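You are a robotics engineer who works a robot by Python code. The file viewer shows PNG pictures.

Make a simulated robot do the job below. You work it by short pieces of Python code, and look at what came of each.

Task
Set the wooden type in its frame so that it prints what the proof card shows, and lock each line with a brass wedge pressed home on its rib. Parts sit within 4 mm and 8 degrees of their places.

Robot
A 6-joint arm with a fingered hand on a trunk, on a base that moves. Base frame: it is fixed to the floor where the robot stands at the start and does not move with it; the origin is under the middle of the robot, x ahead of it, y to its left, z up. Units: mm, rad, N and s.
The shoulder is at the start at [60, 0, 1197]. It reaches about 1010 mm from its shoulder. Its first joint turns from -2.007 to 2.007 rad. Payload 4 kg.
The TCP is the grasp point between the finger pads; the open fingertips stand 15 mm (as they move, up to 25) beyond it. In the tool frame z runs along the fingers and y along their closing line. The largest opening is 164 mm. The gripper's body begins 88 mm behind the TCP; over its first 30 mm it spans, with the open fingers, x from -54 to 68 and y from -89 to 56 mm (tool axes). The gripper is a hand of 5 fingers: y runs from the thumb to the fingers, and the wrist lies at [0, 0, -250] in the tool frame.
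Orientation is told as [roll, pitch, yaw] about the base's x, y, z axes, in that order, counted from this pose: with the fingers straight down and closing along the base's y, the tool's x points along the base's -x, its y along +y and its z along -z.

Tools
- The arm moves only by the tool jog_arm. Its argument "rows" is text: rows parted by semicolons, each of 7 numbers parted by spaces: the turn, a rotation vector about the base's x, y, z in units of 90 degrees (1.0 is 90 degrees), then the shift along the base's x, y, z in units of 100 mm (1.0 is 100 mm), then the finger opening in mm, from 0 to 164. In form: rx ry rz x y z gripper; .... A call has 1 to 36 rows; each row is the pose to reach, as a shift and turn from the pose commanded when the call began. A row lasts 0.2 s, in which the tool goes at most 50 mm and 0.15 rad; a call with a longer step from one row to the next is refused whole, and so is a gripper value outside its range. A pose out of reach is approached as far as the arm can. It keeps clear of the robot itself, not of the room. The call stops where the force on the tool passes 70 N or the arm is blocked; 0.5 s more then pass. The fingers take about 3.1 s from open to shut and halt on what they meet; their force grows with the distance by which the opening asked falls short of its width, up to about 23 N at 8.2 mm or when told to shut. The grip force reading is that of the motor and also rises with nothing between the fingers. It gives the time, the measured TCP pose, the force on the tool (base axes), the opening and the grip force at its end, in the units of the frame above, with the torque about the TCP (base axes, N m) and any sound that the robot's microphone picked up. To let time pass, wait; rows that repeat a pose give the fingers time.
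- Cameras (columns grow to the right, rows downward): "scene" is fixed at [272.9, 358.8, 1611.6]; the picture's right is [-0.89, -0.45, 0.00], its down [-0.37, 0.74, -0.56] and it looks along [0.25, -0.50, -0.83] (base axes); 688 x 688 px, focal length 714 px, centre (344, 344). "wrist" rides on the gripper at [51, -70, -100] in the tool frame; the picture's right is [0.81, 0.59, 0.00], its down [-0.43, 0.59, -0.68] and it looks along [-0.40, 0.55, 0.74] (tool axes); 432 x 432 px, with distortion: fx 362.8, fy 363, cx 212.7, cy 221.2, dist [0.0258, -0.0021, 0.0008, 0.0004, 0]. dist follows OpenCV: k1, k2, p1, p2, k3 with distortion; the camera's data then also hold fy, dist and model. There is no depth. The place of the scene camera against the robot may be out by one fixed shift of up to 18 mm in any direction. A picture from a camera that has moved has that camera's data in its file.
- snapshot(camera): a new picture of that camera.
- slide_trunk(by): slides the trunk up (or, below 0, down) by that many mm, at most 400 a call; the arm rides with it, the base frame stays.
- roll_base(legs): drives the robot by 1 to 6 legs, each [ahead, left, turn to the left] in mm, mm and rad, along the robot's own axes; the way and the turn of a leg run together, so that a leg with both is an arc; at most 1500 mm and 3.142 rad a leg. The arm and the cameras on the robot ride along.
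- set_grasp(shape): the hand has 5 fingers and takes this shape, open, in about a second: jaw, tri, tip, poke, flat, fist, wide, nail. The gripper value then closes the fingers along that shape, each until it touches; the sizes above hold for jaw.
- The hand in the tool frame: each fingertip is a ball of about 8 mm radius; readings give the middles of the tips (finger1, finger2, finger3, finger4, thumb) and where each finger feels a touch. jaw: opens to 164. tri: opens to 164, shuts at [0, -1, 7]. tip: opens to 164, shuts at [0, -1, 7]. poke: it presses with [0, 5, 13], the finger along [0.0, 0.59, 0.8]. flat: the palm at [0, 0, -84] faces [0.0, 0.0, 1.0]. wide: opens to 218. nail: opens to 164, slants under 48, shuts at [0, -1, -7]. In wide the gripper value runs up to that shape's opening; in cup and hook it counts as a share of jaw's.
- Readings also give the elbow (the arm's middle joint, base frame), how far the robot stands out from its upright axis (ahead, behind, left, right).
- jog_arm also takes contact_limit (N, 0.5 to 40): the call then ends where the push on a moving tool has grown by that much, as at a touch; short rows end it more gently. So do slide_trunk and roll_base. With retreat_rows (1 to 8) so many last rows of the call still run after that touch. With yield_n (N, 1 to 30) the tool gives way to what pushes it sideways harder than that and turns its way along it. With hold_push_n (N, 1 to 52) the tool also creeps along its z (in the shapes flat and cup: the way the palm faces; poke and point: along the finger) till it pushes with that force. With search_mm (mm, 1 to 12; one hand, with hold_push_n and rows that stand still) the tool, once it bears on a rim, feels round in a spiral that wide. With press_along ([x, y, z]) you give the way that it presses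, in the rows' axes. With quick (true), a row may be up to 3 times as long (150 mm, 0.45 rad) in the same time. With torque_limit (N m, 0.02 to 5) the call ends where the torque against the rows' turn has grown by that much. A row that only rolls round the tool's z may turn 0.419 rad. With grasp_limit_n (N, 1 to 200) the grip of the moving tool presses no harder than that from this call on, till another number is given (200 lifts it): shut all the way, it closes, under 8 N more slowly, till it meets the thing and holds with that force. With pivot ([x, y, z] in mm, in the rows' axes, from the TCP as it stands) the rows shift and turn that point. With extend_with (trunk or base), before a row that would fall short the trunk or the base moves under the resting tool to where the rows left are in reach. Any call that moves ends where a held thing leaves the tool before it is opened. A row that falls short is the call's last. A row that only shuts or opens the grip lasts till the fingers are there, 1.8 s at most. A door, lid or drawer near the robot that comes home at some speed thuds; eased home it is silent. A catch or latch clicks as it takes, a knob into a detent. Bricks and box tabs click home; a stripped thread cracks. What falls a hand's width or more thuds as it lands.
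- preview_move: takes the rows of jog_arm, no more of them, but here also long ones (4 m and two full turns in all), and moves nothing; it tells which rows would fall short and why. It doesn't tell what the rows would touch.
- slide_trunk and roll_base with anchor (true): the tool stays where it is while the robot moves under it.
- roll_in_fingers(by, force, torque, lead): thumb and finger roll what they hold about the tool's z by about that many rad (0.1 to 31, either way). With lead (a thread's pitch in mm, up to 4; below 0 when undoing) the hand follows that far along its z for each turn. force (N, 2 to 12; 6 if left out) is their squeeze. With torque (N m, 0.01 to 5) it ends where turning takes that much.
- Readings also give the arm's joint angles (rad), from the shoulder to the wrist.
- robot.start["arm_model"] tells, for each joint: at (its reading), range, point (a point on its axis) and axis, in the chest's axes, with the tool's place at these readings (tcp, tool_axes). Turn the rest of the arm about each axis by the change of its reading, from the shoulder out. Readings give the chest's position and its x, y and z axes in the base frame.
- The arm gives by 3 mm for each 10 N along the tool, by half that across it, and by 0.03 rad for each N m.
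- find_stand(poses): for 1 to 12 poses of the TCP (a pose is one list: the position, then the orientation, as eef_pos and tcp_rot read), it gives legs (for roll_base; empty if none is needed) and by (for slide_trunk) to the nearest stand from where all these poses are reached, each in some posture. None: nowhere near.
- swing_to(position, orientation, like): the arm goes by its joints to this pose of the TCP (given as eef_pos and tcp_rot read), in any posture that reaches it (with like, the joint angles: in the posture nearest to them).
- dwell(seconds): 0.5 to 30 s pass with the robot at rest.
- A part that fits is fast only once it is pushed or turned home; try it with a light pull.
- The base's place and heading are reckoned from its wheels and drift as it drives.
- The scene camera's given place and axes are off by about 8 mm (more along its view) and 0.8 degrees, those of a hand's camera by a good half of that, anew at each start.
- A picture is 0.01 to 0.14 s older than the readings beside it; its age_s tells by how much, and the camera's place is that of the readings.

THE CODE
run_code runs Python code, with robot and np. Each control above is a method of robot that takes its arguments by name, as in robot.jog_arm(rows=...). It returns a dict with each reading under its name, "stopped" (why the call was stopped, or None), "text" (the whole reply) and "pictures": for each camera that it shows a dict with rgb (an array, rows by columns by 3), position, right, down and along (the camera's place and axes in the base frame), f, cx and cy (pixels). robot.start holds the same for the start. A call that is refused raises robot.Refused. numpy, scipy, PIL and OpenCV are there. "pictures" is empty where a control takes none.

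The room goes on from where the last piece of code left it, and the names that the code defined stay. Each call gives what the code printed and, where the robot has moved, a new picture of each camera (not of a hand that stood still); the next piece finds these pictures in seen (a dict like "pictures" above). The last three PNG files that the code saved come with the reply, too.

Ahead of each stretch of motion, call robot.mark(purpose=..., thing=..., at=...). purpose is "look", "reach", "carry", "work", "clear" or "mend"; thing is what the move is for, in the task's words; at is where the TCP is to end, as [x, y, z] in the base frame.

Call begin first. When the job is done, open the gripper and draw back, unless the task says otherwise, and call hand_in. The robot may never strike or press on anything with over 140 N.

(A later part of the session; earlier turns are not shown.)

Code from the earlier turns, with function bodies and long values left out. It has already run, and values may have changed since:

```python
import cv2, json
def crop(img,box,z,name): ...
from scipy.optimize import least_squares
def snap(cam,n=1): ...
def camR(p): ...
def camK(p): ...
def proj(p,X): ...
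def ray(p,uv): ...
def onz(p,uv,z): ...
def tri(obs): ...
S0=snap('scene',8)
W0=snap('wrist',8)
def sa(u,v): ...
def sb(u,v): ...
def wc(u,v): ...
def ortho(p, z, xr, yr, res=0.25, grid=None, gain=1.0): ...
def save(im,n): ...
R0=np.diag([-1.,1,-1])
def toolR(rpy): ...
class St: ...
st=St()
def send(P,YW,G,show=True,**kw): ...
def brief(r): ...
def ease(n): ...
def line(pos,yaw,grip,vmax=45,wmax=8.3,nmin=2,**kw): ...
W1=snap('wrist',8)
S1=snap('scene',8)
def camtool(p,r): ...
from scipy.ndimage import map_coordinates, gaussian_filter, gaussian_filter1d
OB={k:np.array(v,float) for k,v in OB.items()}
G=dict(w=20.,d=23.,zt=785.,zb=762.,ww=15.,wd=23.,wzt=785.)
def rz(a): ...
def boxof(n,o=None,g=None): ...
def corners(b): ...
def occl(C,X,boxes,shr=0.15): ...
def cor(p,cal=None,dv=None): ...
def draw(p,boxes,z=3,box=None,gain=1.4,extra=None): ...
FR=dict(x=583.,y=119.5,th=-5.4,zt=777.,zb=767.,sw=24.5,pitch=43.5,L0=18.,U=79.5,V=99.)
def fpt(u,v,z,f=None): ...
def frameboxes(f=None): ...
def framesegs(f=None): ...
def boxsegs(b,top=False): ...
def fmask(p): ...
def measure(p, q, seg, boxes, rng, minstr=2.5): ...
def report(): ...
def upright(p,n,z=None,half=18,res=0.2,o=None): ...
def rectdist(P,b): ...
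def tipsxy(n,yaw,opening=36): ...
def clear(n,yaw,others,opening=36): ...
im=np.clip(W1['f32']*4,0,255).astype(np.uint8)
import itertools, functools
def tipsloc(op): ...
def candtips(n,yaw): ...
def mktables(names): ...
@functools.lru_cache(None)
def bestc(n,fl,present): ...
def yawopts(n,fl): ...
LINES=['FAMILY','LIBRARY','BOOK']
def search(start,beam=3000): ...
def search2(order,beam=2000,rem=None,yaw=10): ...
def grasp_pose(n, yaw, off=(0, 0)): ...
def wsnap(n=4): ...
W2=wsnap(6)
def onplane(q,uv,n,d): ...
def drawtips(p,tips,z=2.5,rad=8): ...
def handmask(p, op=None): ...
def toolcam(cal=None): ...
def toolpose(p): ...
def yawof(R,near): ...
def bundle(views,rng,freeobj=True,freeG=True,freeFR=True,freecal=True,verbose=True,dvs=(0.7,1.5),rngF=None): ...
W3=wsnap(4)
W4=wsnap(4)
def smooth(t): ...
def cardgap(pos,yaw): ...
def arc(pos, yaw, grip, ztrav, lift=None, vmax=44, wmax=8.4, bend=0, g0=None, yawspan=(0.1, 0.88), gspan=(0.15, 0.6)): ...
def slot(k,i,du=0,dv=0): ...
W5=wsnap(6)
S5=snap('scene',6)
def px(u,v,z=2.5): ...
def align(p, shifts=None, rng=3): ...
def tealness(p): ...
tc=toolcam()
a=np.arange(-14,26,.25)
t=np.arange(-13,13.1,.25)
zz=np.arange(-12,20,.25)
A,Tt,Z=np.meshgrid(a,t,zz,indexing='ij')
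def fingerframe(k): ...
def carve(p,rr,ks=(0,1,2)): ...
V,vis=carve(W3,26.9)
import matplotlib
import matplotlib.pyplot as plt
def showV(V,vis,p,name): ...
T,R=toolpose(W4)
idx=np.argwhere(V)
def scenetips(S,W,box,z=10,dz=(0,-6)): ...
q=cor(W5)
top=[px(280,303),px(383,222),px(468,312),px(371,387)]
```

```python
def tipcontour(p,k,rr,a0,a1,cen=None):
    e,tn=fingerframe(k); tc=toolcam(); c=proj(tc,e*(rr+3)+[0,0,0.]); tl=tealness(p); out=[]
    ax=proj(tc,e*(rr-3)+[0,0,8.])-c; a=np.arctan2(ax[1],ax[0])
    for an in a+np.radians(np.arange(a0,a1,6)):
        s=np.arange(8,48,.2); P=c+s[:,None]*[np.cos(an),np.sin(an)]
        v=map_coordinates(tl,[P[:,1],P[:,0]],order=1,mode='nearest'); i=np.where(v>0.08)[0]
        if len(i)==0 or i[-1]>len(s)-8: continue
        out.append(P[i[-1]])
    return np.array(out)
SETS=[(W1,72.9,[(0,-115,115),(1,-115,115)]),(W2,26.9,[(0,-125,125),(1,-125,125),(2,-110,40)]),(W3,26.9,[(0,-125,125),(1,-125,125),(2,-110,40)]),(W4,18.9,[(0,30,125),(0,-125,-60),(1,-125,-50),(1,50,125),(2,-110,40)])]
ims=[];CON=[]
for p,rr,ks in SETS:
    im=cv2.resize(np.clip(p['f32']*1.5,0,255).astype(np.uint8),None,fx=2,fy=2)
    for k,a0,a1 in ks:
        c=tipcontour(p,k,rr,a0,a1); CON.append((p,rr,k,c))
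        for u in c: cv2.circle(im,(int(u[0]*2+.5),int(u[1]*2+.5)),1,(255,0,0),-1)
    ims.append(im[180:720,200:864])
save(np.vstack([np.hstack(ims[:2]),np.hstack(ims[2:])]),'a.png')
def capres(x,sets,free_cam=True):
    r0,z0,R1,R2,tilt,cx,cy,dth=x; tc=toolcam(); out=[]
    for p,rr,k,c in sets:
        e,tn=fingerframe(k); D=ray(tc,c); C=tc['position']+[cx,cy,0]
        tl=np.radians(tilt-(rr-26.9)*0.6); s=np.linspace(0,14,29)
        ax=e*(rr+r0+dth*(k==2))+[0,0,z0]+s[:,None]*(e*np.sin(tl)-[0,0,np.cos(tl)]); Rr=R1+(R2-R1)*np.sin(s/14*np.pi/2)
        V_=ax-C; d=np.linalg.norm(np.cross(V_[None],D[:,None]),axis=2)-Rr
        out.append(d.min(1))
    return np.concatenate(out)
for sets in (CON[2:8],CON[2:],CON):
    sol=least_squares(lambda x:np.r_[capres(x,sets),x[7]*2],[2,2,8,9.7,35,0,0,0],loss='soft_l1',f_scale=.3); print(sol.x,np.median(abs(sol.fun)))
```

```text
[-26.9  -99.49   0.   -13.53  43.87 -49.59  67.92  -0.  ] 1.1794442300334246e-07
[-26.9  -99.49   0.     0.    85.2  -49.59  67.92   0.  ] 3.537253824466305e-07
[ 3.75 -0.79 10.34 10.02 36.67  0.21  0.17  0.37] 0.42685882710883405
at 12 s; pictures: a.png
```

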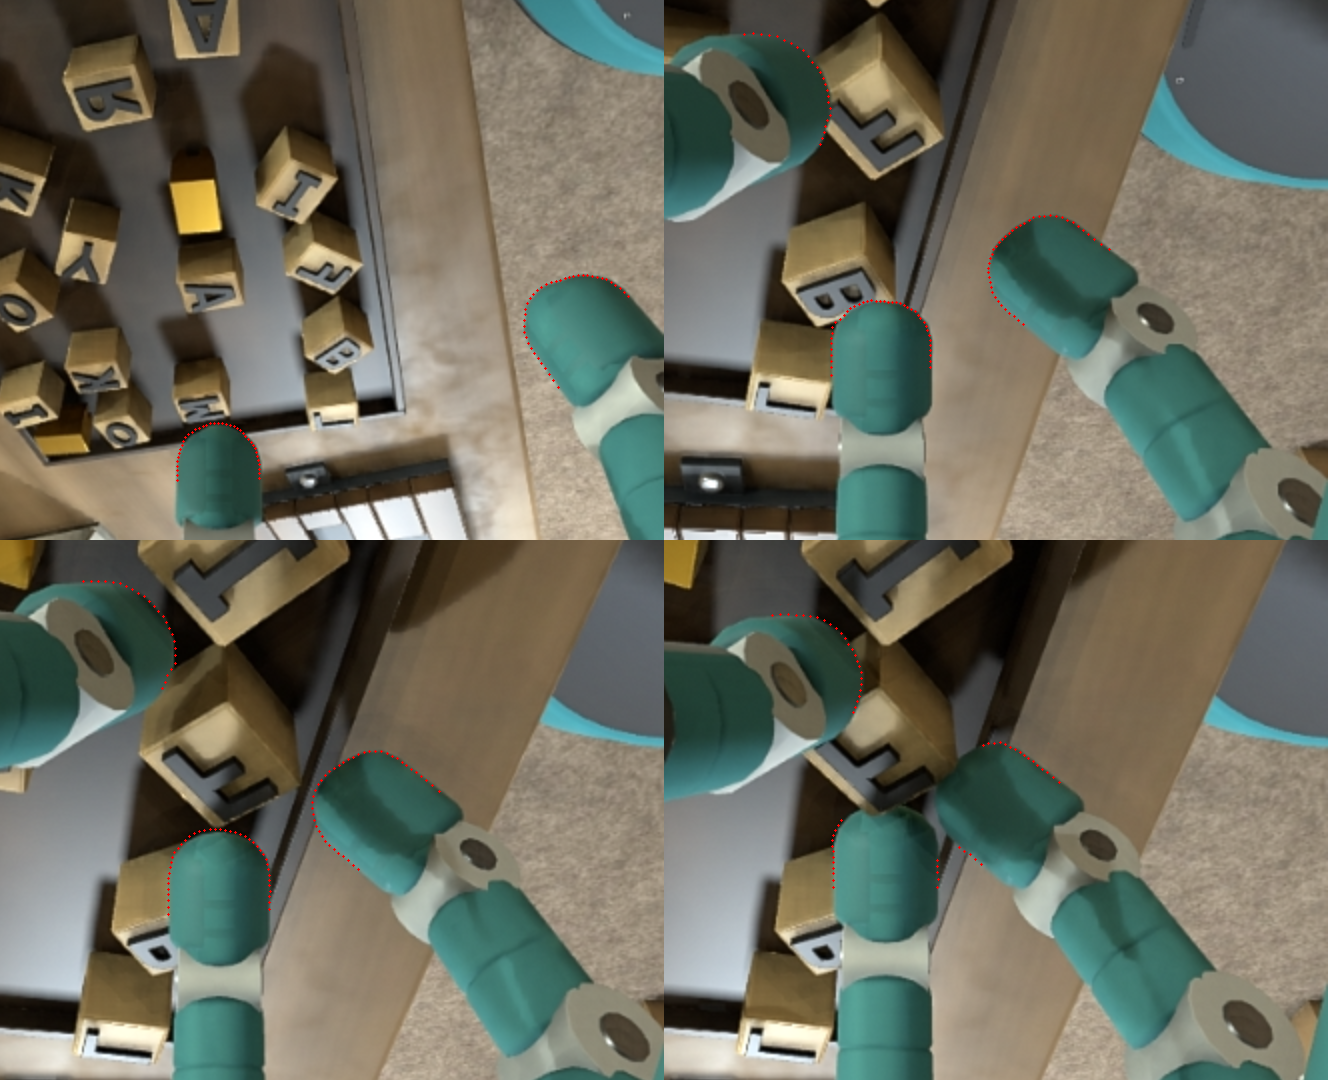

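```python
FR0,FZ0,FRAD=3.75,-0.8,10.0
SS=np.array([0,2,4,6,8,11,14,18.])
def fingerspheres(op):
    # centres in the camera-tied tool frame, for an opening
    rr=op/2+8; tl=np.radians(36.7-(rr-26.9)*0.5); out=[]
    for k in range(3):
        e,_=fingerframe(k); out.append(e*(rr+FR0)+[0,0,FZ0]+SS[:,None]*(e*np.sin(tl)-[0,0,np.cos(tl)]))
    return np.array(out)
def boxdist(P,b):
    x,y,th,d,w,z0,z1=b; l=(P-[x,y,(z0+z1)/2])@rz(th)
    return np.linalg.norm(np.maximum(abs(l)-[d/2,w/2,(z1-z0)/2],0),axis=-1)
def piecedist(P,n):
    b=boxof(n); d=boxdist(P,b)
    if n[0]!='W' and n not in LYING: d=np.minimum(d,boxdist(P,(b[0],b[1],b[2],17,13,b[6],b[6]+2)))
    return d
LYING=set()
YC=-2.0   # middle of a held piece in tool y
# frame: finger backs against the next line, by height of the sphere centre over the frame's top
for hc in (10.3,11.5,13,14.5):
    row=[]
    for op in (23.7,27,30):
        S=fingerspheres(op); P=S*[1,1,-1]+[0,-YC,hc+FZ0]
        a_=boxdist(P[:2],(0,44,0,200,24,-9,11.5)).min()-FRAD; b_=boxdist(P[2],(0,-44,0,200,24,-9,11.5)).min()-FRAD
        own=boxdist(P,(0,0,0,20,24,-9,20)).min(1)-FRAD
        row.append((op,round(a_,1),round(b_,1),np.round(own,1).tolist()))
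    print(hc,row)
CAND=np.array([(dx,dy,da,op) for dx in np.arange(-4,4.1,1) for dy in np.arange(-5,5.1,1) for da in (-12,-8,-4,0,4,8,12) for op in (27,28.5,30,32,34,36)])
def candsph(n,yaw,depth):
    out=np.zeros((len(CAND),3,len(SS),3)); FS={op:fingerspheres(op) for op in set(CAND[:,3])}; Rb=rz(yaw)@R0
    for i,(dx,dy,da,op) in enumerate(CAND):
        out[i]=FS[op]@(rz(yaw+da)@R0).T+Rb@[dx,-YC+dy,0]
    return out+[OB[n][0],OB[n][1],G['zt']-depth+FZ0]
def mktables(names,depth=4.5):
    T={}
    for n in names:
        for fl in (0,1):
            P=candsph(n,OB[n][2]+(-90,90)[fl],depth)
            T[n,fl]={m:(piecedist(P,m)-FRAD).reshape(len(CAND),-1).min(1) for m in names if np.hypot(*(OB[m][:2]-OB[n][:2]))<75}
    return T
OB['F']=np.array([531.1,-103.6,-28.5]); LYING={'F'}
W5['objs']=['B2']; bundle([W5],4,['B2'],False,False,False,dvs=(.01,.01)) if 0 else None
TB=mktables(list(OB)); bestc.cache_clear()
for n in OB:
    print(n,[ (np.round(yawopts(n,fl)).tolist(), round(float(bestc(n,fl,frozenset(TB[n,fl]))[0]),1)) for fl in (0,1)])
```

```text
10.3 [(23.7, np.float64(-1.7), np.float64(-2.8), [-0.1, -0.1, -0.4]), (27, np.float64(-2.7), np.float64(-4.0), [1.5, 1.5, 1.2]), (30, np.float64(-3.6), np.float64(-5.1), [3.0, 3.0, 2.8])]
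11.5 [(23.7, np.float64(-1.0), np.float64(-2.0), [-0.1, -0.1, -0.4]), (27, np.float64(-2.0), np.float64(-3.2), [1.5, 1.5, 1.2]), (30, np.float64(-2.9), np.float64(-4.3), [3.0, 3.0, 2.8])]
13 [(23.7, np.float64(-0.1), np.float64(-1.1), [-0.1, -0.1, -0.4]), (27, np.float64(-1.2), np.float64(-2.3), [1.5, 1.5, 1.2]), (30, np.float64(-2.2), np.float64(-3.4), [3.0, 3.0, 2.8])]
14.5 [(23.7, np.float64(0.7), np.float64(-0.1), [-0.1, -0.1, -0.4]), (27, np.float64(-0.3), np.float64(-1.3), [1.5, 1.5, 1.2]), (30, np.float64(-1.4), np.float64(-2.5), [3.0, 3.0, 2.8])]
W1 [([-108.0], -5.3), ([], -3.5)]
I1 [([-93.0], 1.4), ([-273.0], 1.4)]
O1 [([-182.0], 0.6), ([-2.0], 0.4)]
K [([], 0.1), ([-104.0], -1.0)]
O2 [([-176.0], 3.2), ([4.0], 3.8)]
L1 [([-277.0], -2.8), ([-97.0], -1.2)]
B1 [([25.0], 3.7), ([-155.0], 2.1)]
M [([-103.0], -1.8), ([], -0.9)]
Y1 [([-43.0], -3.3), ([-223.0], -2.5)]
R1 [([-141.0], -2.5), ([39.0], -2.7)]
W2 [([-48.0], -2.7), ([-228.0], -0.4)]
A1 [([], 3.6), ([-105.0], 1.5)]
W3 [([-200.0], -1.9), ([-20.0], 1.6)]
R2 [([-102.0], 1.4), ([-282.0], -0.5)]
Y2 [([-17.0], 3.4), ([-197.0], 3.6)]
A2 [([-22.0], 1.5), ([-202.0], 3.8)]
L2 [([], 3.8), ([-106.0], 0.2)]
B2 [([-68.0], -2.4), ([-248.0], -3.8)]
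F [([-118.0], 2.1), ([62.0], -6.4)]
I2 [([-53.0], -0.6), ([-233.0], 3.6)]
at 12 s; pictures: none, as the robot has not moved
```

```python
def yawopts(n,fl,slack=5):
    j1=-np.degrees(np.arctan2(OB[n][1],OB[n][0]-61)); lo,hi=-262-j1,82-j1
    y=OB[n][2]+(-90,90)[fl]; return [y+k for k in(-720,-360,0,360) if lo+2-slack<y+k<hi-2+slack]
@functools.lru_cache(None)
def bestc(n,fl,present):
    c=np.min([v for m,v in TB[n,fl].items() if m in present or m==n],0)
    sc=np.minimum(c,2.5)-0.05*abs(CAND[:,0])-0.05*abs(CAND[:,1])-0.03*abs(CAND[:,2])
    i=sc.argmax(); return float(c[i]),tuple(map(float,CAND[i]))
def search(start,beam=3000,wedge_early=False,sw=0.5):
    B=[start]
    for step in range(len(start[2])):
        N={}
        for cost,cnt,rem,yaw,last,seq in B:
            for k in range(3):
                if cnt[k]>len(LINES[k]): continue
                ch=(LINES[k]+'W')[cnt[k]]
                if ch=='W' and not wedge_early and any(m[0]!='W' for m in rem): continue
                for n in rem:
                    if n[0]!=ch: continue
                    for fl in(0,1):
                        c,cd=bestc(n,fl,frozenset(m for m in rem if m in TB[n,fl]))
                        for y in yawopts(n,fl):
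                            for yp in ([-96,84] if ch in 'IOW' else [(-96,84)[fl]]):
                                # neighbours in the next lines: on the thumb's side they are worse
                                far=k>0 and cnt[k-1]>0; near=k<2 and cnt[k+1]>0
                                th_side=near if yp==-96 else far
                                cc=cost+(max(abs(y-yaw),50)+max(abs(yp-y),50))/150+max(0,2-c)**2*1.5+(k!=last)*sw+0.5*(far and near)+0.3*th_side
                                c2=list(cnt);c2[k]+=1; key=(tuple(c2),rem-{n},yp,k)
                                if key not in N or N[key][0]>cc: N[key]=(cc,tuple(c2),rem-{n},yp,k,seq+[(n,k,cnt[k],fl,round(y),yp,round(c,1),cd)])
        B=sorted(N.values(),key=lambda a:a[0])[:beam]
    return B[0]
OBF=OB['F'].copy(); OB['F']=np.array([540.6,-85.6,-28.5]); LYING=set(); TB=mktables([n for n in OB if n!='L2']); bestc.cache_clear()
for we in (False,True):
    b=search((0,(0,1,0),frozenset(OB)-{'L2'},-96,1,[]),wedge_early=we)
    print(b[0])
    for s_ in b[5]: print('  ',s_)
OB['F']=OBF; LYING={'F'}
```

```text
43.979263331387926
   ('I1', 1, 1, 0, -93, -96, 1.4, (2.0, 3.0, -12.0, 36.0))
   ('B2', 1, 2, 0, -68, -96, 2.8, (3.0, -4.0, 12.0, 36.0))
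   ('R2', 1, 3, 0, -102, -96, 1.4, (-2.0, -1.0, -12.0, 27.0))
   ('A1', 1, 4, 1, -105, 84, 1.5, (0.0, -4.0, -12.0, 32.0))
   ('B1', 2, 0, 0, 25, -96, 2.8, (0.0, 0.0, 0.0, 30.0))
   ('O2', 2, 1, 0, -176, -96, 2.6, (0.0, 0.0, 8.0, 30.0))
   ('O1', 2, 2, 0, -182, -96, 1.4, (1.0, -5.0, -12.0, 34.0))
   ('F', 0, 0, 0, -118, -96, 2.7, (0.0, -2.0, -8.0, 34.0))
   ('A2', 0, 1, 0, -22, -96, 2.8, (0.0, 0.0, 0.0, 30.0))
   ('M', 0, 2, 0, -103, -96, 2.9, (3.0, 0.0, 12.0, 32.0))
   ('I2', 0, 3, 1, -233, -96, 2.8, (0.0, 0.0, 0.0, 30.0))
   ('L1', 0, 4, 1, -97, 84, -1.2, (0.0, 2.0, -8.0, 27.0))
   ('Y1', 0, 5, 0, -43, -96, 2.8, (0.0, 0.0, 0.0, 30.0))
   ('K', 2, 3, 1, -104, 84, 2.8, (0.0, 0.0, 0.0, 30.0))
   ('R1', 1, 5, 1, 39, 84, 2.8, (0.0, 0.0, 0.0, 30.0))
   ('Y2', 1, 6, 0, -17, -96, 2.6, (3.0, 0.0, 8.0, 30.0))
   ('W2', 1, 7, 0, -48, -96, 2.7, (0.0, 0.0, 0.0, 30.0))
   ('W1', 2, 4, 0, -108, -96, 2.7, (0.0, 0.0, 0.0, 30.0))
   ('W3', 0, 6, 1, -20, 84, 2.7, (0.0, 0.0, 0.0, 30.0))
35.64029017177178
   ('I1', 1, 1, 0, -93, -96, 1.4, (2.0, 3.0, -12.0, 36.0))
   ('B2', 1, 2, 0, -68, -96, 2.8, (3.0, -4.0, 12.0, 36.0))
   ('R2', 1, 3, 0, -102, -96, 1.4, (-2.0, -1.0, -12.0, 27.0))
   ('A1', 1, 4, 1, -105, 84, 1.5, (0.0, -4.0, -12.0, 32.0))
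   ('B1', 2, 0, 0, 25, -96, 2.8, (0.0, 0.0, 0.0, 30.0))
   ('O2', 2, 1, 0, -176, -96, 2.6, (0.0, 0.0, 8.0, 30.0))
   ('O1', 2, 2, 0, -182, -96, 1.4, (1.0, -5.0, -12.0, 34.0))
   ('K', 2, 3, 1, -104, 84, 2.8, (0.0, 0.0, 0.0, 30.0))
   ('W2', 2, 4, 1, -228, -96, -0.4, (-3.0, 3.0, 4.0, 30.0))
   ('R1', 1, 5, 0, -141, -96, 2.6, (0.0, 0.0, 8.0, 30.0))
   ('Y1', 1, 6, 0, -43, -96, 2.8, (0.0, 0.0, 0.0, 30.0))
   ('W3', 1, 7, 1, -20, -96, 2.7, (0.0, 0.0, 0.0, 30.0))
   ('F', 0, 0, 0, -118, -96, 2.7, (0.0, -2.0, -8.0, 34.0))
   ('A2', 0, 1, 0, -22, -96, 2.8, (0.0, 0.0, 0.0, 30.0))
   ('M', 0, 2, 0, -103, -96, 2.8, (0.0, 0.0, 0.0, 30.0))
   ('I2', 0, 3, 0, -53, -96, 2.8, (0.0, 0.0, 0.0, 30.0))
   ('L1', 0, 4, 1, -97, 84, 2.8, (0.0, 0.0, 0.0, 30.0))
   ('Y2', 0, 5, 0, -17, -96, 2.8, (0.0, 0.0, 0.0, 30.0))
   ('W1', 0, 6, 0, -108, -96, 2.7, (0.0, 0.0, 0.0, 30.0))
at 12 s; pictures: none, as the robot has not moved
```

```python
def handmask(p,op=None):
    op=p['r']['width'] if op is None else op; rr=op/2+8; tc=toolcam(); m=np.zeros((432,432),np.uint8); S=fingerspheres(op)
    for k in range(3):
        e,_=fingerframe(k); chain=[S[k,0],S[k,-1],e*(60+.55*(rr-26.9))+[0,0,-47],e*44+[0,0,-92]]
        for (a_,b_),rad in zip(zip(chain[:-1],chain[1:]),(11.5,12,13)):
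            for t_ in np.linspace(0,1,12):
                X=a_+t_*(b_-a_); d=X-tc['position']; dn=np.linalg.norm(d); d/=dn
                u=np.cross(d,[0,0,1]);u/=np.linalg.norm(u);v=np.cross(d,u); an=np.linspace(0,6.283,20)[:,None]
                Y=X+rad*(np.cos(an)*u+np.sin(an)*v)
                if ((Y-tc['position'])@tc['along']).min()<8: continue
                cv2.fillConvexPoly(m,np.clip(np.round(proj(tc,Y)),-3000,3000).astype(np.int32),1)
    tl=cv2.dilate(cv2.morphologyEx((tealness(p)>0.13).astype(np.uint8),cv2.MORPH_OPEN,np.ones((3,3),np.uint8)),np.ones((5,5),np.uint8))
    p['mask']=(m|tl)>0
# the lying F as its own box
_boxof=boxof
def boxof(n,o=None,g=None):
    o=OB[n] if o is None else o; g=G if g is None else g
    if n in LYING: return (o[0],o[1],o[2],g['d'],g['zt']-g['zb'],g['zb'],g['zb']+g['w'])
    dz=(FR['zb']-g['zb']+LIFT.get(n,0)) if n in SET else 0
    if n[0]=='W': return (o[0],o[1],o[2],g['wd'],g['ww'],g['zb']+dz,g['wzt']+dz)
    return (o[0],o[1],o[2],g['d'],g['w'],g['zb']+dz,g['zt']+dz)
SET={}; LIFT={}; HELD=[None]
for p in (S0,W0,W1,W2,W3): p['objs0']=list(p['objs']); p['objs']=[n for n in p['objs'] if n not in('F','B2')]
W5['objs']=list(OB); handmask(W5)
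for rg in (7,3): bundle([W5],rg,['F','B2','L2'],False,False,False)
print(OB['F'],OB['B2'],OB['L2'])
OFF=st.pos-toolpose(W5)[0]; print('cmd-meas',OFF)
def look(n=4):
    p=wsnap(n); p['objs']=[m for m in OB if m!=HELD[0]]; handmask(p); return p
def allboxes(p): return [boxof(n) for n in p['objs']]+frameboxes()
def grasp_pose(n,yaw,off=(0,0)): return OB[n][:2]+((rz(yaw)@R0)@[off[0],-YC+off[1],0])[:2]
yaw=70.; xy=grasp_pose('L2',yaw)
robot.mark(purpose="reach",thing="wooden type L",at=[xy[0],xy[1],G['zt']-5])
r=line(np.r_[xy,G['zt']+18]+OFF,yaw,33)
W6=look(); print(align(W6))
for rg in (4,2.5): bundle([W6],rg,False,False,False,False,dvs=(2,2.5))
T,R=toolpose(W6); print('dv',W6['dv'],W6['dv'][:3]@camR(W6),'tool',T,yawof(R,st.yaw),'cmd',st.pos)
save(draw(W6,allboxes(W6),2.5),'a.png')
```

```text
n 47 med [0.23]
n 50 med [0.23]
[ 531.47 -104.2   -27.64] [ 502.68 -122.08   24.97] [523.75 -76.07 167.46]
cmd-meas [-0.35 -0.19 -1.94]
t 16.2 pos [521.6, -74.4, 810.9] rot [0.06, -0.23, 70.13] F [0.2, -0.6, -0.4] w 33.0 gf 0.0 stop None
    fingertips: [[113.8, -36.7, -10.5], [14.5, 20.4, 6.7], [-14.0, 20.2, 6.6], [-111.0, -36.1, -9.0], [-0.2, -23.0, 6.1]] | joints allow a turn about the tool's z of: [5.934, 0.0]
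(np.float64(2034.1515595916721), np.float64(1.7763568394002505e-15), np.float64(-0.6999999999999984))
n 51 med [0.42]
n 51 med [0.41]
dv [ 0.2  -0.4  -0.95  0.22 -0.71 -0.32] [ 0.36 -0.89  0.43] tool [520.8  -76.29 812.8 ] [-0.01 -0.1  70.09] cmd [521.53 -75.58 810.29]
at 16 s; pictures: scene, wrist, a.png
```

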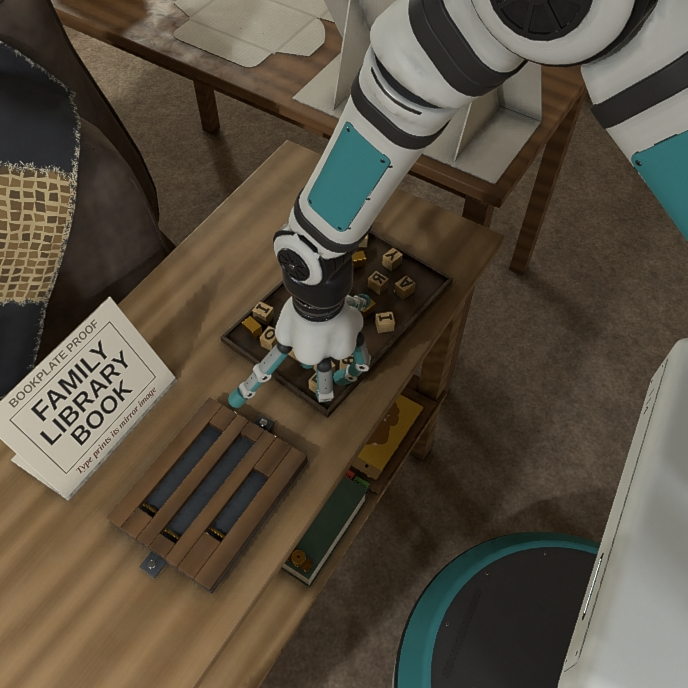

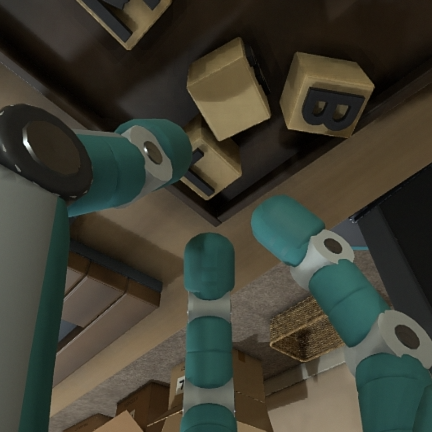

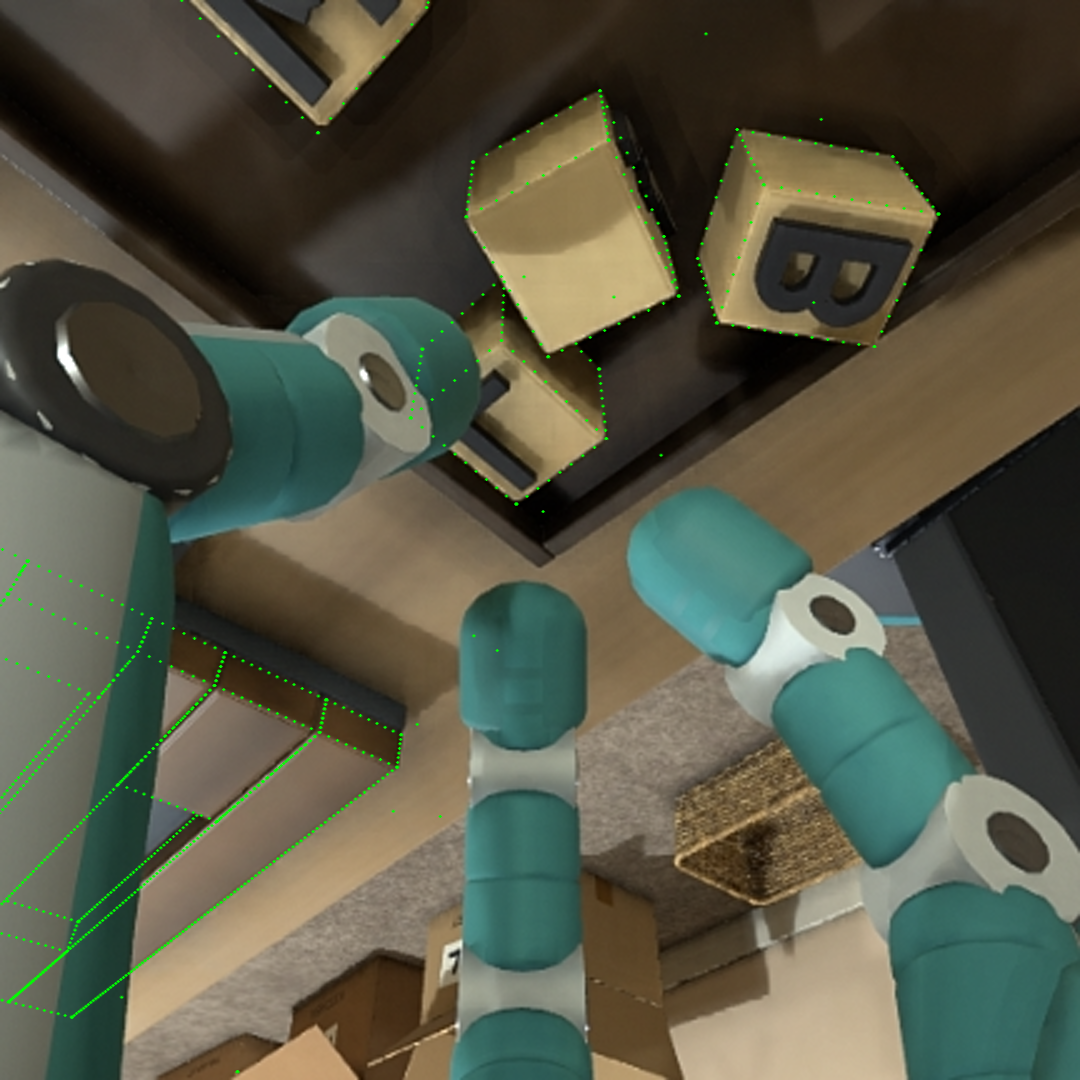

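```python
for p in (S0,W0,W1,W2,W3): p['objs']=[n for n in p['objs'] if n!='L2']; p['occ']=[]
VIEWS=[S0,W0,W1,W2,W3,W5,W6]
for rg in (2.5,2): bundle(VIEWS,rg)
report(); print([p['dv'] for p in VIEWS[1:]]); print(OB['L2'],OB['F'],OB['B2'])
T,R=toolpose(W6); print(T)
def clearance(pos,yaw,op,names=None):
    P=fingerspheres(op)@(rz(yaw)@R0).T+pos
    return sorted([(round(float(piecedist(P,m).min()-FRAD),1),m) for m in (names or OB)])[:4]
yaw=71.; tgt=np.r_[grasp_pose('L2',yaw),G['zt']-5.3]
print(tgt,clearance(tgt,yaw,33))
d=tgt-T; p0=st.pos.copy()
r=send([p0+d*[1,1,.3],p0+d*[1,1,.6],p0+d*[1,1,.85],p0+d],[yaw]*4,[33]*4,contact_limit=4)
if not r['stopped']:
    r=send([st.pos.copy()],[st.yaw],[0],grasp_limit_n=8)
W7=look(); W7['dv']=W6['dv'].copy()
bundle([W7],3,['L2'],False,False,False); T,R=toolpose(W7); print(T,OB['L2'],(np.r_[OB['L2'][:2],G['zt']]-T)@R)
save(draw(W7,allboxes(W7),6,(130,90,310,280)),'a.png')
```

```text
n 1196 med [0.21, 0.2, 0.18, 0.21, 0.26, 0.24, 0.32]
n 1194 med [0.2, 0.19, 0.18, 0.19, 0.27, 0.2, 0.31]
CAL {'w': array([ 0.28,  1.78,  2.32,  2.88, -8.45,  3.3 ]), 's': array([ 0.22, -3.23, -7.38, -1.54, -6.68, -0.7 ])}
{'w': 19.76, 'd': 23.81, 'zt': 794.18, 'zb': 773.39, 'ww': 16.24, 'wd': 24.19, 'wzt': 793.85}
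{'x': 576.63, 'y': 117.06, 'th': -5.88, 'zt': 786.44, 'zb': 777.06, 'sw': 26.42, 'pitch': 43.81, 'L0': 18.84, 'U': 78.67, 'V': 99.27}
[array([-0.33, -0.16,  0.21,  0.99,  0.29, -1.09]), array([ 0.85, -0.95, -0.28, -1.49, -0.68,  0.33]), array([ 0.02,  0.9 , -0.21,  0.02, -0.71,  0.75]), array([-0.15,  0.08,  0.55,  0.42,  0.48, -0.21]), array([-0.2 ,  0.34,  0.35,  0.34,  0.34,  0.14]), array([ 0.05, -0.12, -0.5 , -0.11, -0.41,  0.31])]
[523.76 -75.74 167.45] [ 531.54 -103.93  -27.49] [ 502.72 -121.82   25.05]
[520.69 -75.78 812.63]
[521.87 -75.09 788.88] [(4.2, 'L2'), (4.9, 'F'), (7.1, 'M'), (18.3, 'B2')]
t 17.6 pos [522.1, -74.0, 787.7] rot [0.29, -0.11, 71.1] F [0.6, -0.4, 0.3] w 33.3 gf 0.1 stop None
    fingertips: [[113.8, -36.7, -10.5], [14.5, 20.4, 6.7], [-15.4, 19.9, 7.3], [-111.0, -36.1, -9.0], [-0.2, -23.0, 6.1]] | joints allow a turn about the tool's z of: [5.934, 0.0]
t 18.9 pos [522.3, -74.1, 788.0] rot [0.17, -0.11, 71.1] F [0.2, -1.1, 0.3] w 22.4 gf 8.2 stop None
    mean force: [-0.15, 0.34, 0.15] | fingertips: [[106.8, -34.3, -4.8], [10.8, 16.4, 7.3], [-9.8, 13.1, 6.2], [-103.7, -34.4, -3.3], [0.3, -17.9, 5.9]] | touch: [-, [9.6, 10.1, 6.8], [-4.5, 10.6, 5.6], -, [2.0, -12.3, 6.4]] | joints allow a turn about the tool's z of: [5.934, 0.0]
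n 45 med [0.35]
[522.35 -74.76 788.79] [524.57 -76.19 167.69] [ 0.63 -2.56 -5.39]
at 19 s; pictures: scene, wrist, a.png
```

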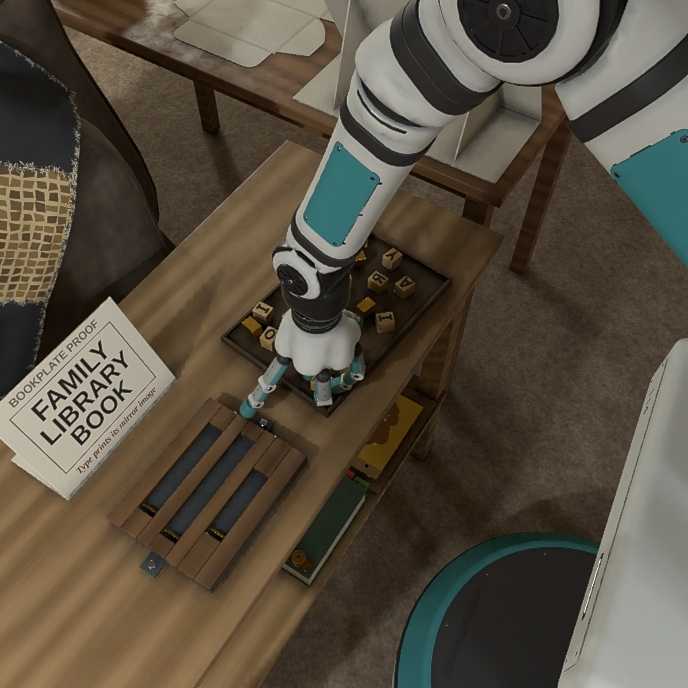

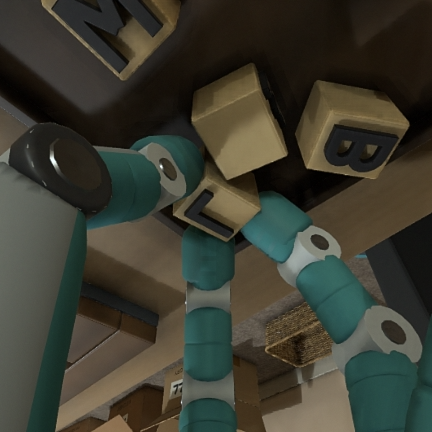

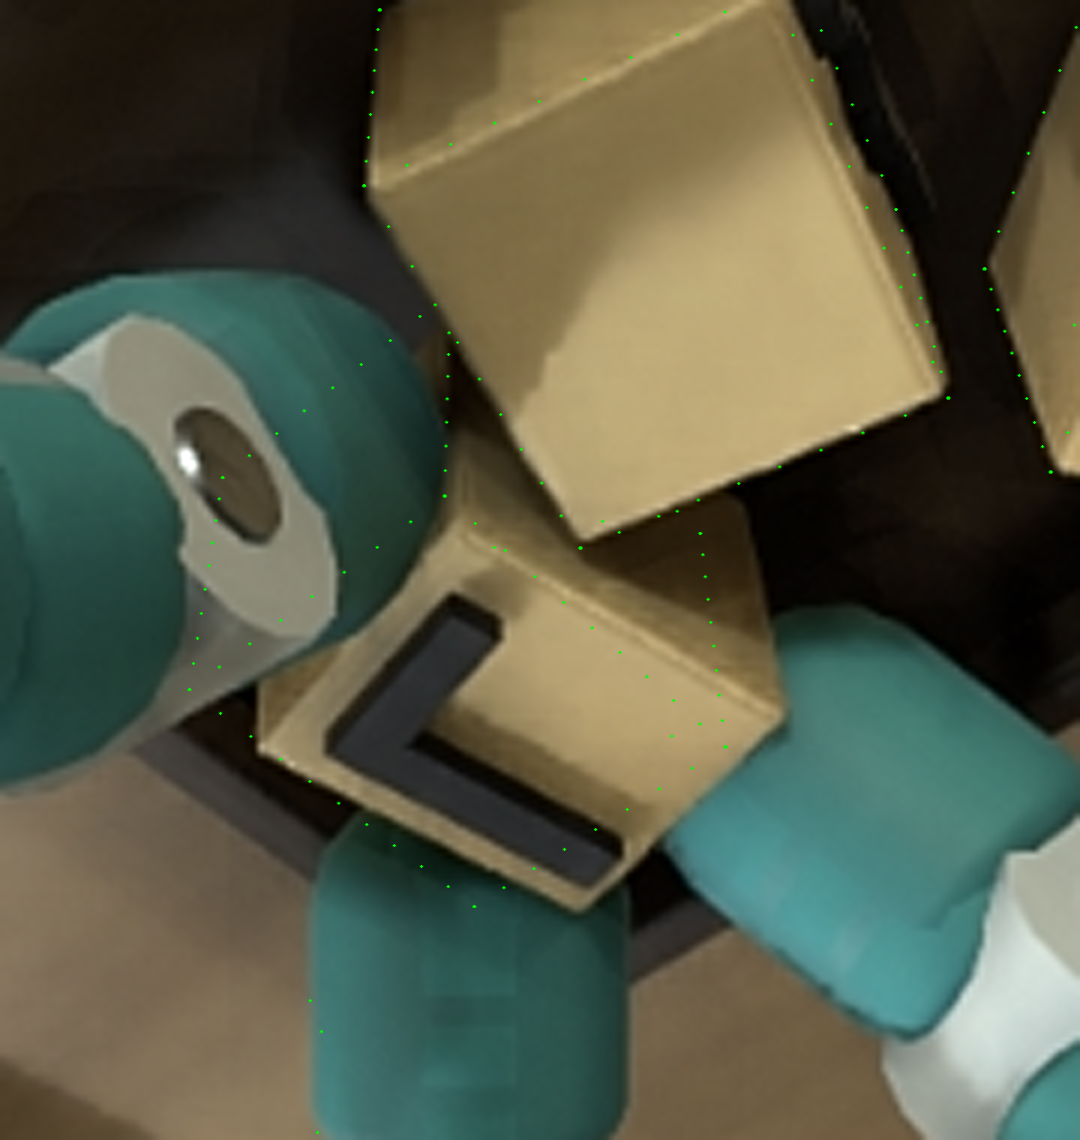

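```python
def cp(u,v): return np.array([130+(u+.5)/6-.5,90+(v+.5)/6-.5])
X=onz(cor(W7),[cp(465,535),cp(783,715),cp(580,910),cp(260,745)],G['zt']); print(X[:,:2].mean(0),np.linalg.norm(X-np.roll(X,1,0),axis=1))
d=(X[1]-X[0]+X[2]-X[3]); OB['L2']=np.r_[X[:,:2].mean(0),np.degrees(np.arctan2(d[1],d[0]))%360]
for rg in(3,2): bundle([W7],rg,['L2','F'],False,False,False)
T,R=toolpose(W7); print(OB['L2'],OB['F'],'in tool',(np.r_[OB['L2'][:2],G['zt']]-T)@R,'rel yaw',OB['L2'][2]-yawof(R,71)[2])
for f in (np.array(st.last['fingertips'])[[1,2,4]]): print('tip in block frame',((T+R@f)-np.r_[OB['L2'][:2],G['zt']])@rz(OB['L2'][2]))
print(st.last.get('touch'))
for f in st.last['touch']:
    if f is not None and not isinstance(f,str): print('touch in block frame',((T+R@np.array(f))-np.r_[OB['L2'][:2],G['zt']])@rz(OB['L2'][2]))
p=look(); print('moved since?',np.abs(p['f32']-W7['f32'])[170:250,160:270].mean())
save(draw(W7,allboxes(W7),6,(130,90,310,280)),'a.png')
```

```text
[520.93 -77.33] [19.17 22.07 19.54 23.37]
n 49 med [0.51]
n 47 med [0.53]
[521.22 -77.23 180.  ] [ 531.45 -104.06  -28.62] in tool [ 2.73  0.24 -5.43] rel yaw 108.92182797855693
tip in block frame [ 17.91   2.39 -12.71]
tip in block frame [  8.11 -16.03 -11.61]
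tip in block frame [-17.94   3.58 -11.35]
[None, [9.6, 10.1, 6.8], [-4.5, 10.6, 5.6], None, [2.0, -12.3, 6.4]]
touch in block frame [ 11.56   3.3  -12.22]
touch in block frame [  7.46 -10.2  -11.02]
touch in block frame [-12.09   3.37 -11.84]
moved since? 1.1542614
at 19 s; pictures: a.png
```

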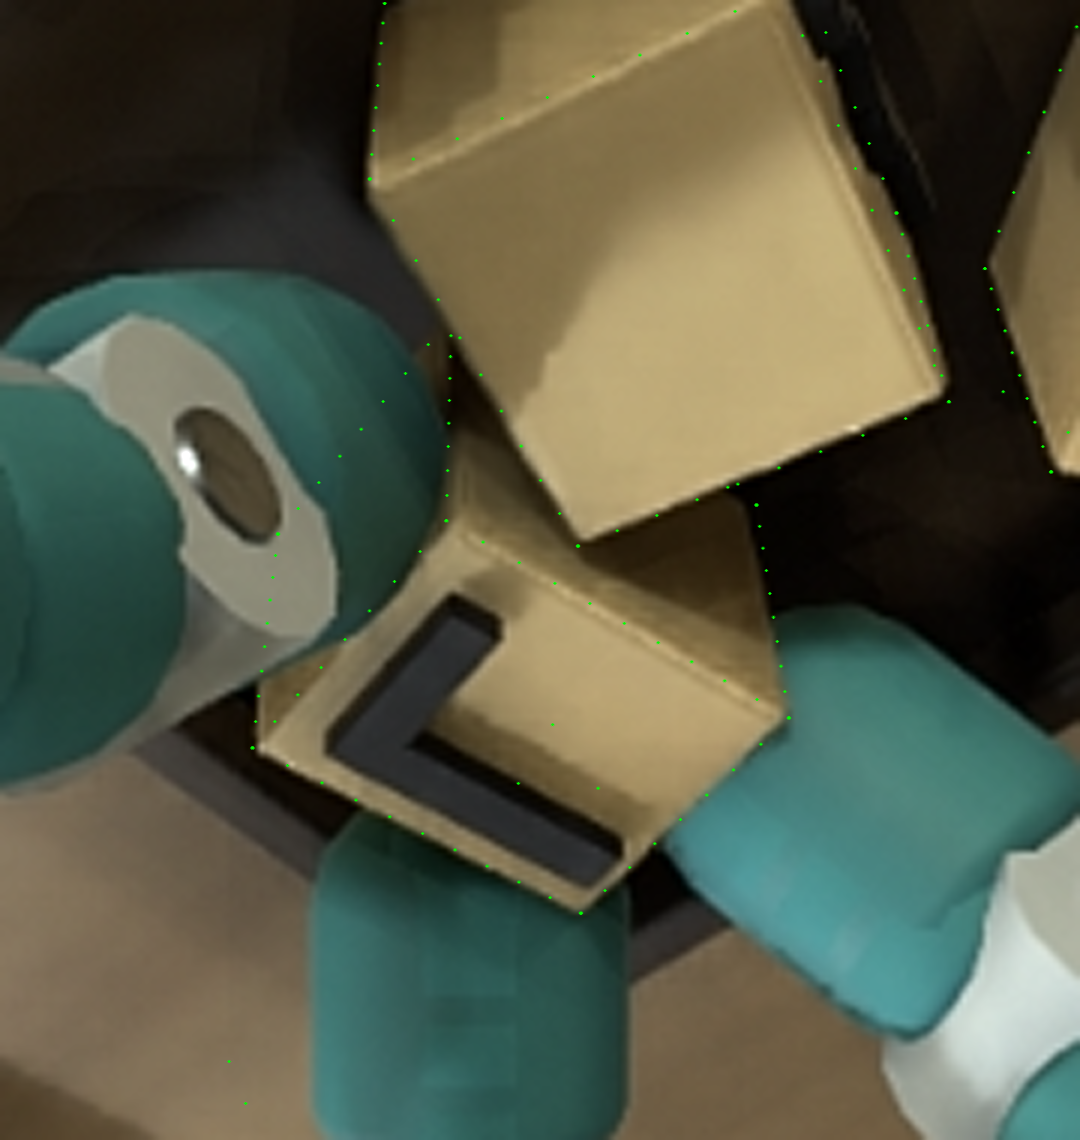

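```python
r=send([st.pos.copy()],[st.yaw],[18.5])
W8=look(); W8['dv']=W7['dv'].copy()
for rg in(3,2): bundle([W8],rg,['L2'],False,False,False)
T,R=toolpose(W8); print(OB['L2'],'in tool',(np.r_[OB['L2'][:2],G['zt']]-T)@R,'rel yaw',OB['L2'][2]-yawof(R,71)[2])
save(draw(W8,allboxes(W8),6,(130,90,310,280)),'a.png')
```

```text
t 19.7 pos [522.3, -74.1, 788.0] rot [0.17, -0.11, 71.1] F [-0.4, -0.1, -0.1] w 22.5 gf 7.7 stop None
    mean force: [0.43, 0.09, 0.13] | fingertips: [[91.8, -29.4, 3.3], [10.8, 16.4, 7.3], [-9.8, 13.1, 6.2], [-100.4, -31.8, 0.0], [0.3, -17.9, 5.9]] | touch: [-, [9.9, 10.2, 7.0], [-2.8, 10.5, 5.1], -, [2.7, -11.9, 5.1]] | joints allow a turn about the tool's z of: [5.934, 0.0]
n 49 med [0.53]
n 48 med [0.5]
[521.14 -77.07 180.65] in tool [ 2.62  0.4  -5.42] rel yaw 109.56012145812284
at 20 s; pictures: scene, wrist, a.png
```

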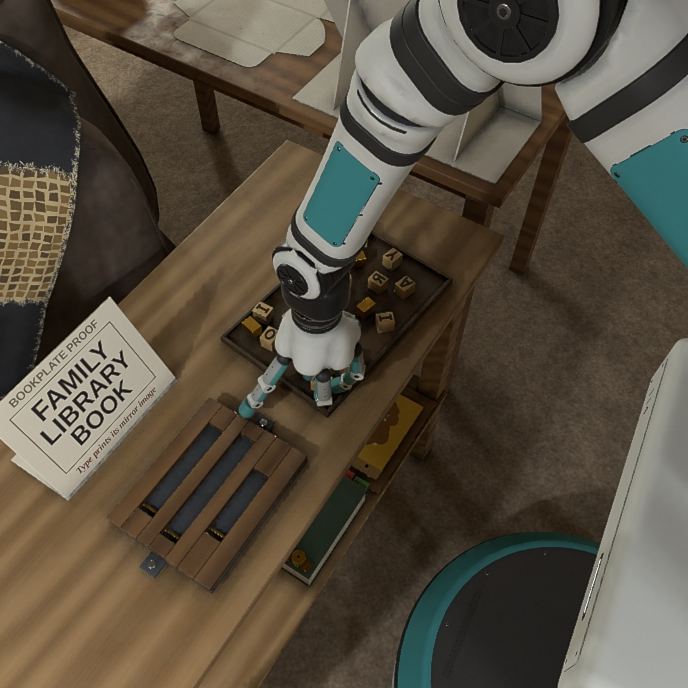

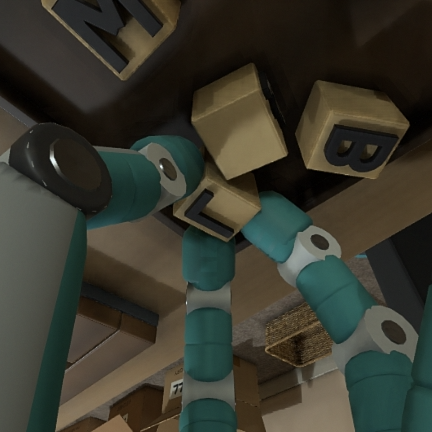

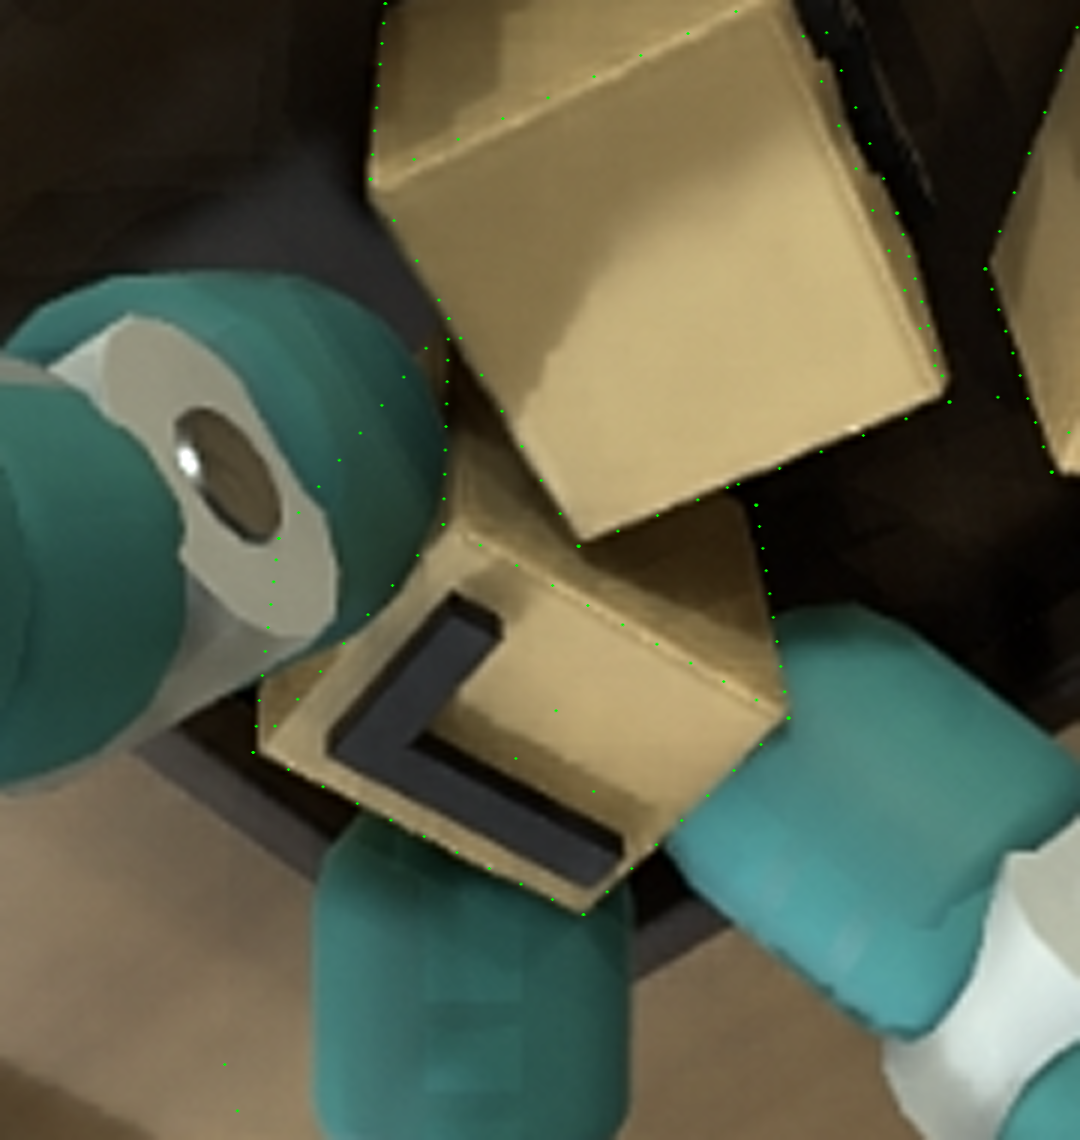

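```python
r=robot.dwell(seconds=0.5); print(r['text']); st.last=r
S8=snap('scene',4); crop(S8['rgb'],(220,270,420,430),6,'a.png')
```

```text
t: 20.2
eef_pos: [522.3, -74.1, 788.0]
tcp_rot: [0.003, -0.002, 1.241]
force: [0.4, 0.5, -0.1]
mean force: [-0.24, -0.02, 0.06]
wrist_torque: [0.02, -0.03, -0.01]
width: 22.1
gripper_force: 8.3
shape: tip
fingertips: [[90.2, -29.0, 4.6], [10.8, 16.4, 7.3], [-9.8, 13.0, 7.0], [-100.4, -31.8, 0.0], [0.3, -17.9, 5.9]]
touch: [-, [8.5, 10.9, 7.0], [-4.3, 11.2, 5.8], -, [2.1, -11.7, 5.1]]
joint angles: [0.162, 0.838, 0.0, 1.943, 0.007, 0.361, -2.979]
elbow: [344.1, -45.9, 1402.9]
trunk travel left (down, up): [-725.0, 265.0]
robot x, y, heading: [1.9, 0.6, -0.0]
stands out: [599.0, 308.0, 308.0, 308.0]
chest position: [2.0, -0.2, 1196.1]
chest axes: [[1.0, 0.0, -0.0017], [0.0, 1.0, -0.0005], [0.0017, 0.0005, 1.0]]
at 20 s; pictures: scene, wrist, a.png
```

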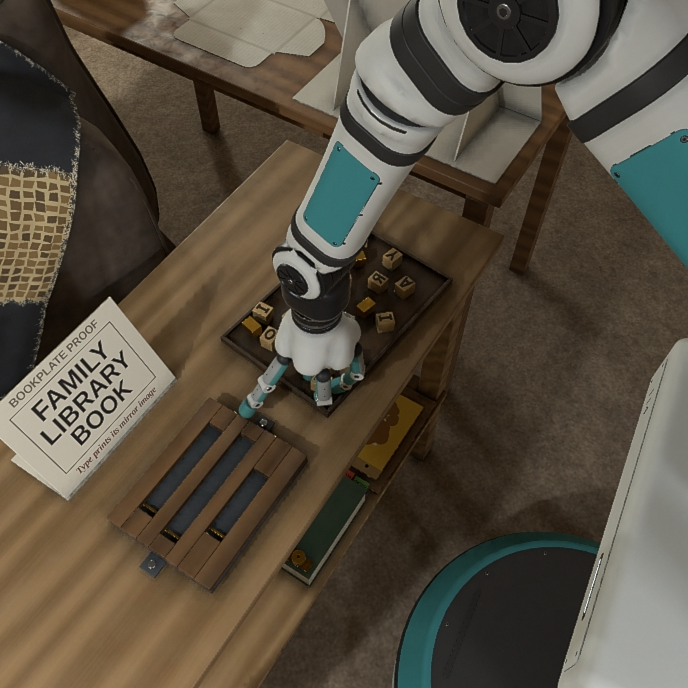

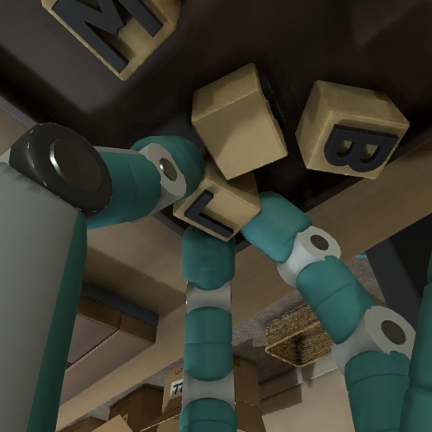

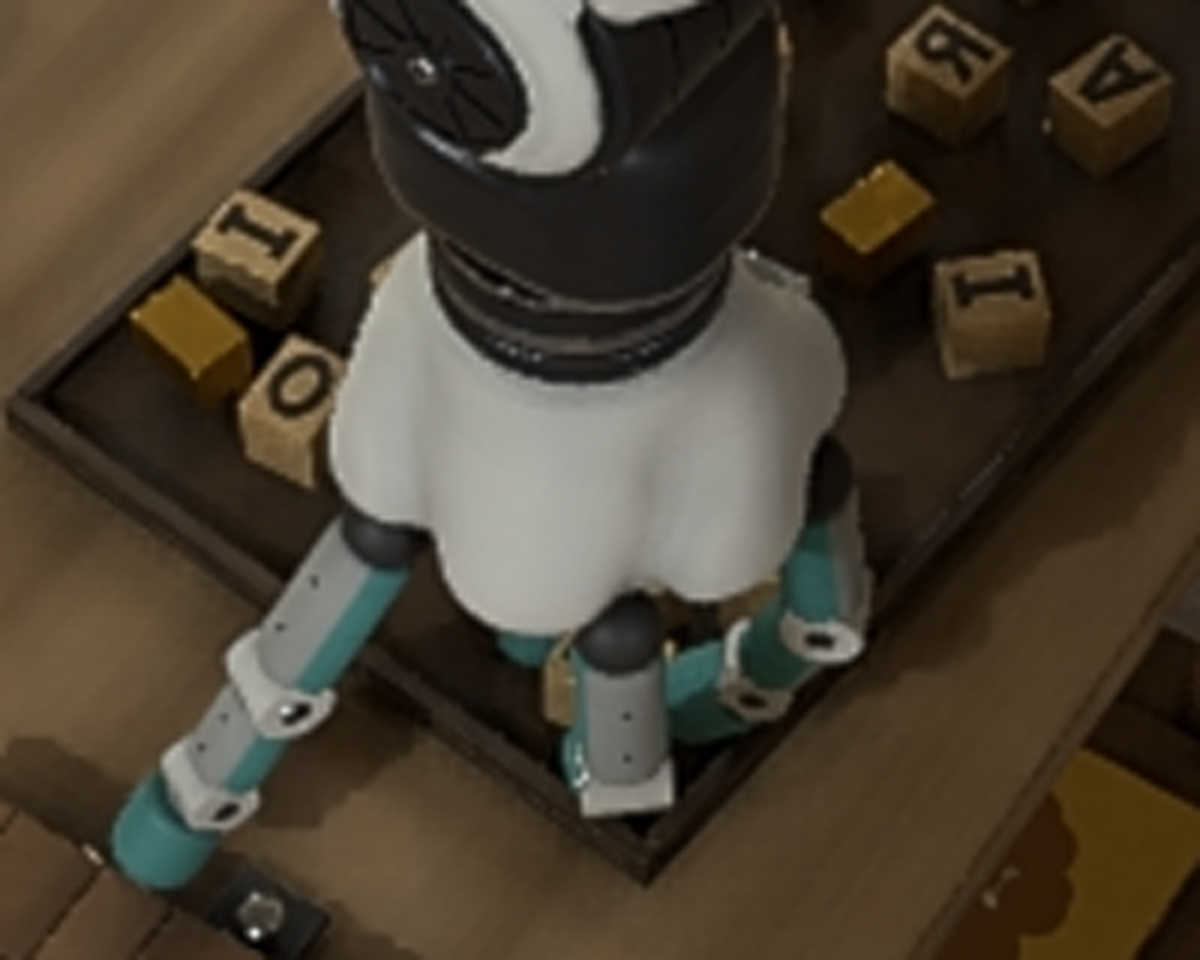

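```python
robot.mark(purpose="carry",thing="wooden type L",at=[*slot(1,0),795])
p0=st.pos.copy()
r=send([p0+[0,0,z] for z in (2,5,8,11,14,16)],[st.yaw]*6,[18.5]*6)
```

```text
t 21.8 pos [522.5, -73.7, 803.3] rot [0.17, -0.11, 71.1] F [-0.2, -0.2, 0.6] w 21.8 gf 7.5 stop None
    fingertips: [[87.9, -29.1, 4.8], [12.2, 16.0, 6.6], [-8.4, 12.5, 6.3], [-100.4, -31.8, 0.0], [0.3, -17.9, 5.9]] | touch: [-, [10.2, 10.1, 6.7], [-3.5, 10.6, 5.7], -, [1.9, -12.1, 6.6]] | joints allow a turn about the tool's z of: [5.934, 0.0]
at 22 s; pictures: scene, wrist
```

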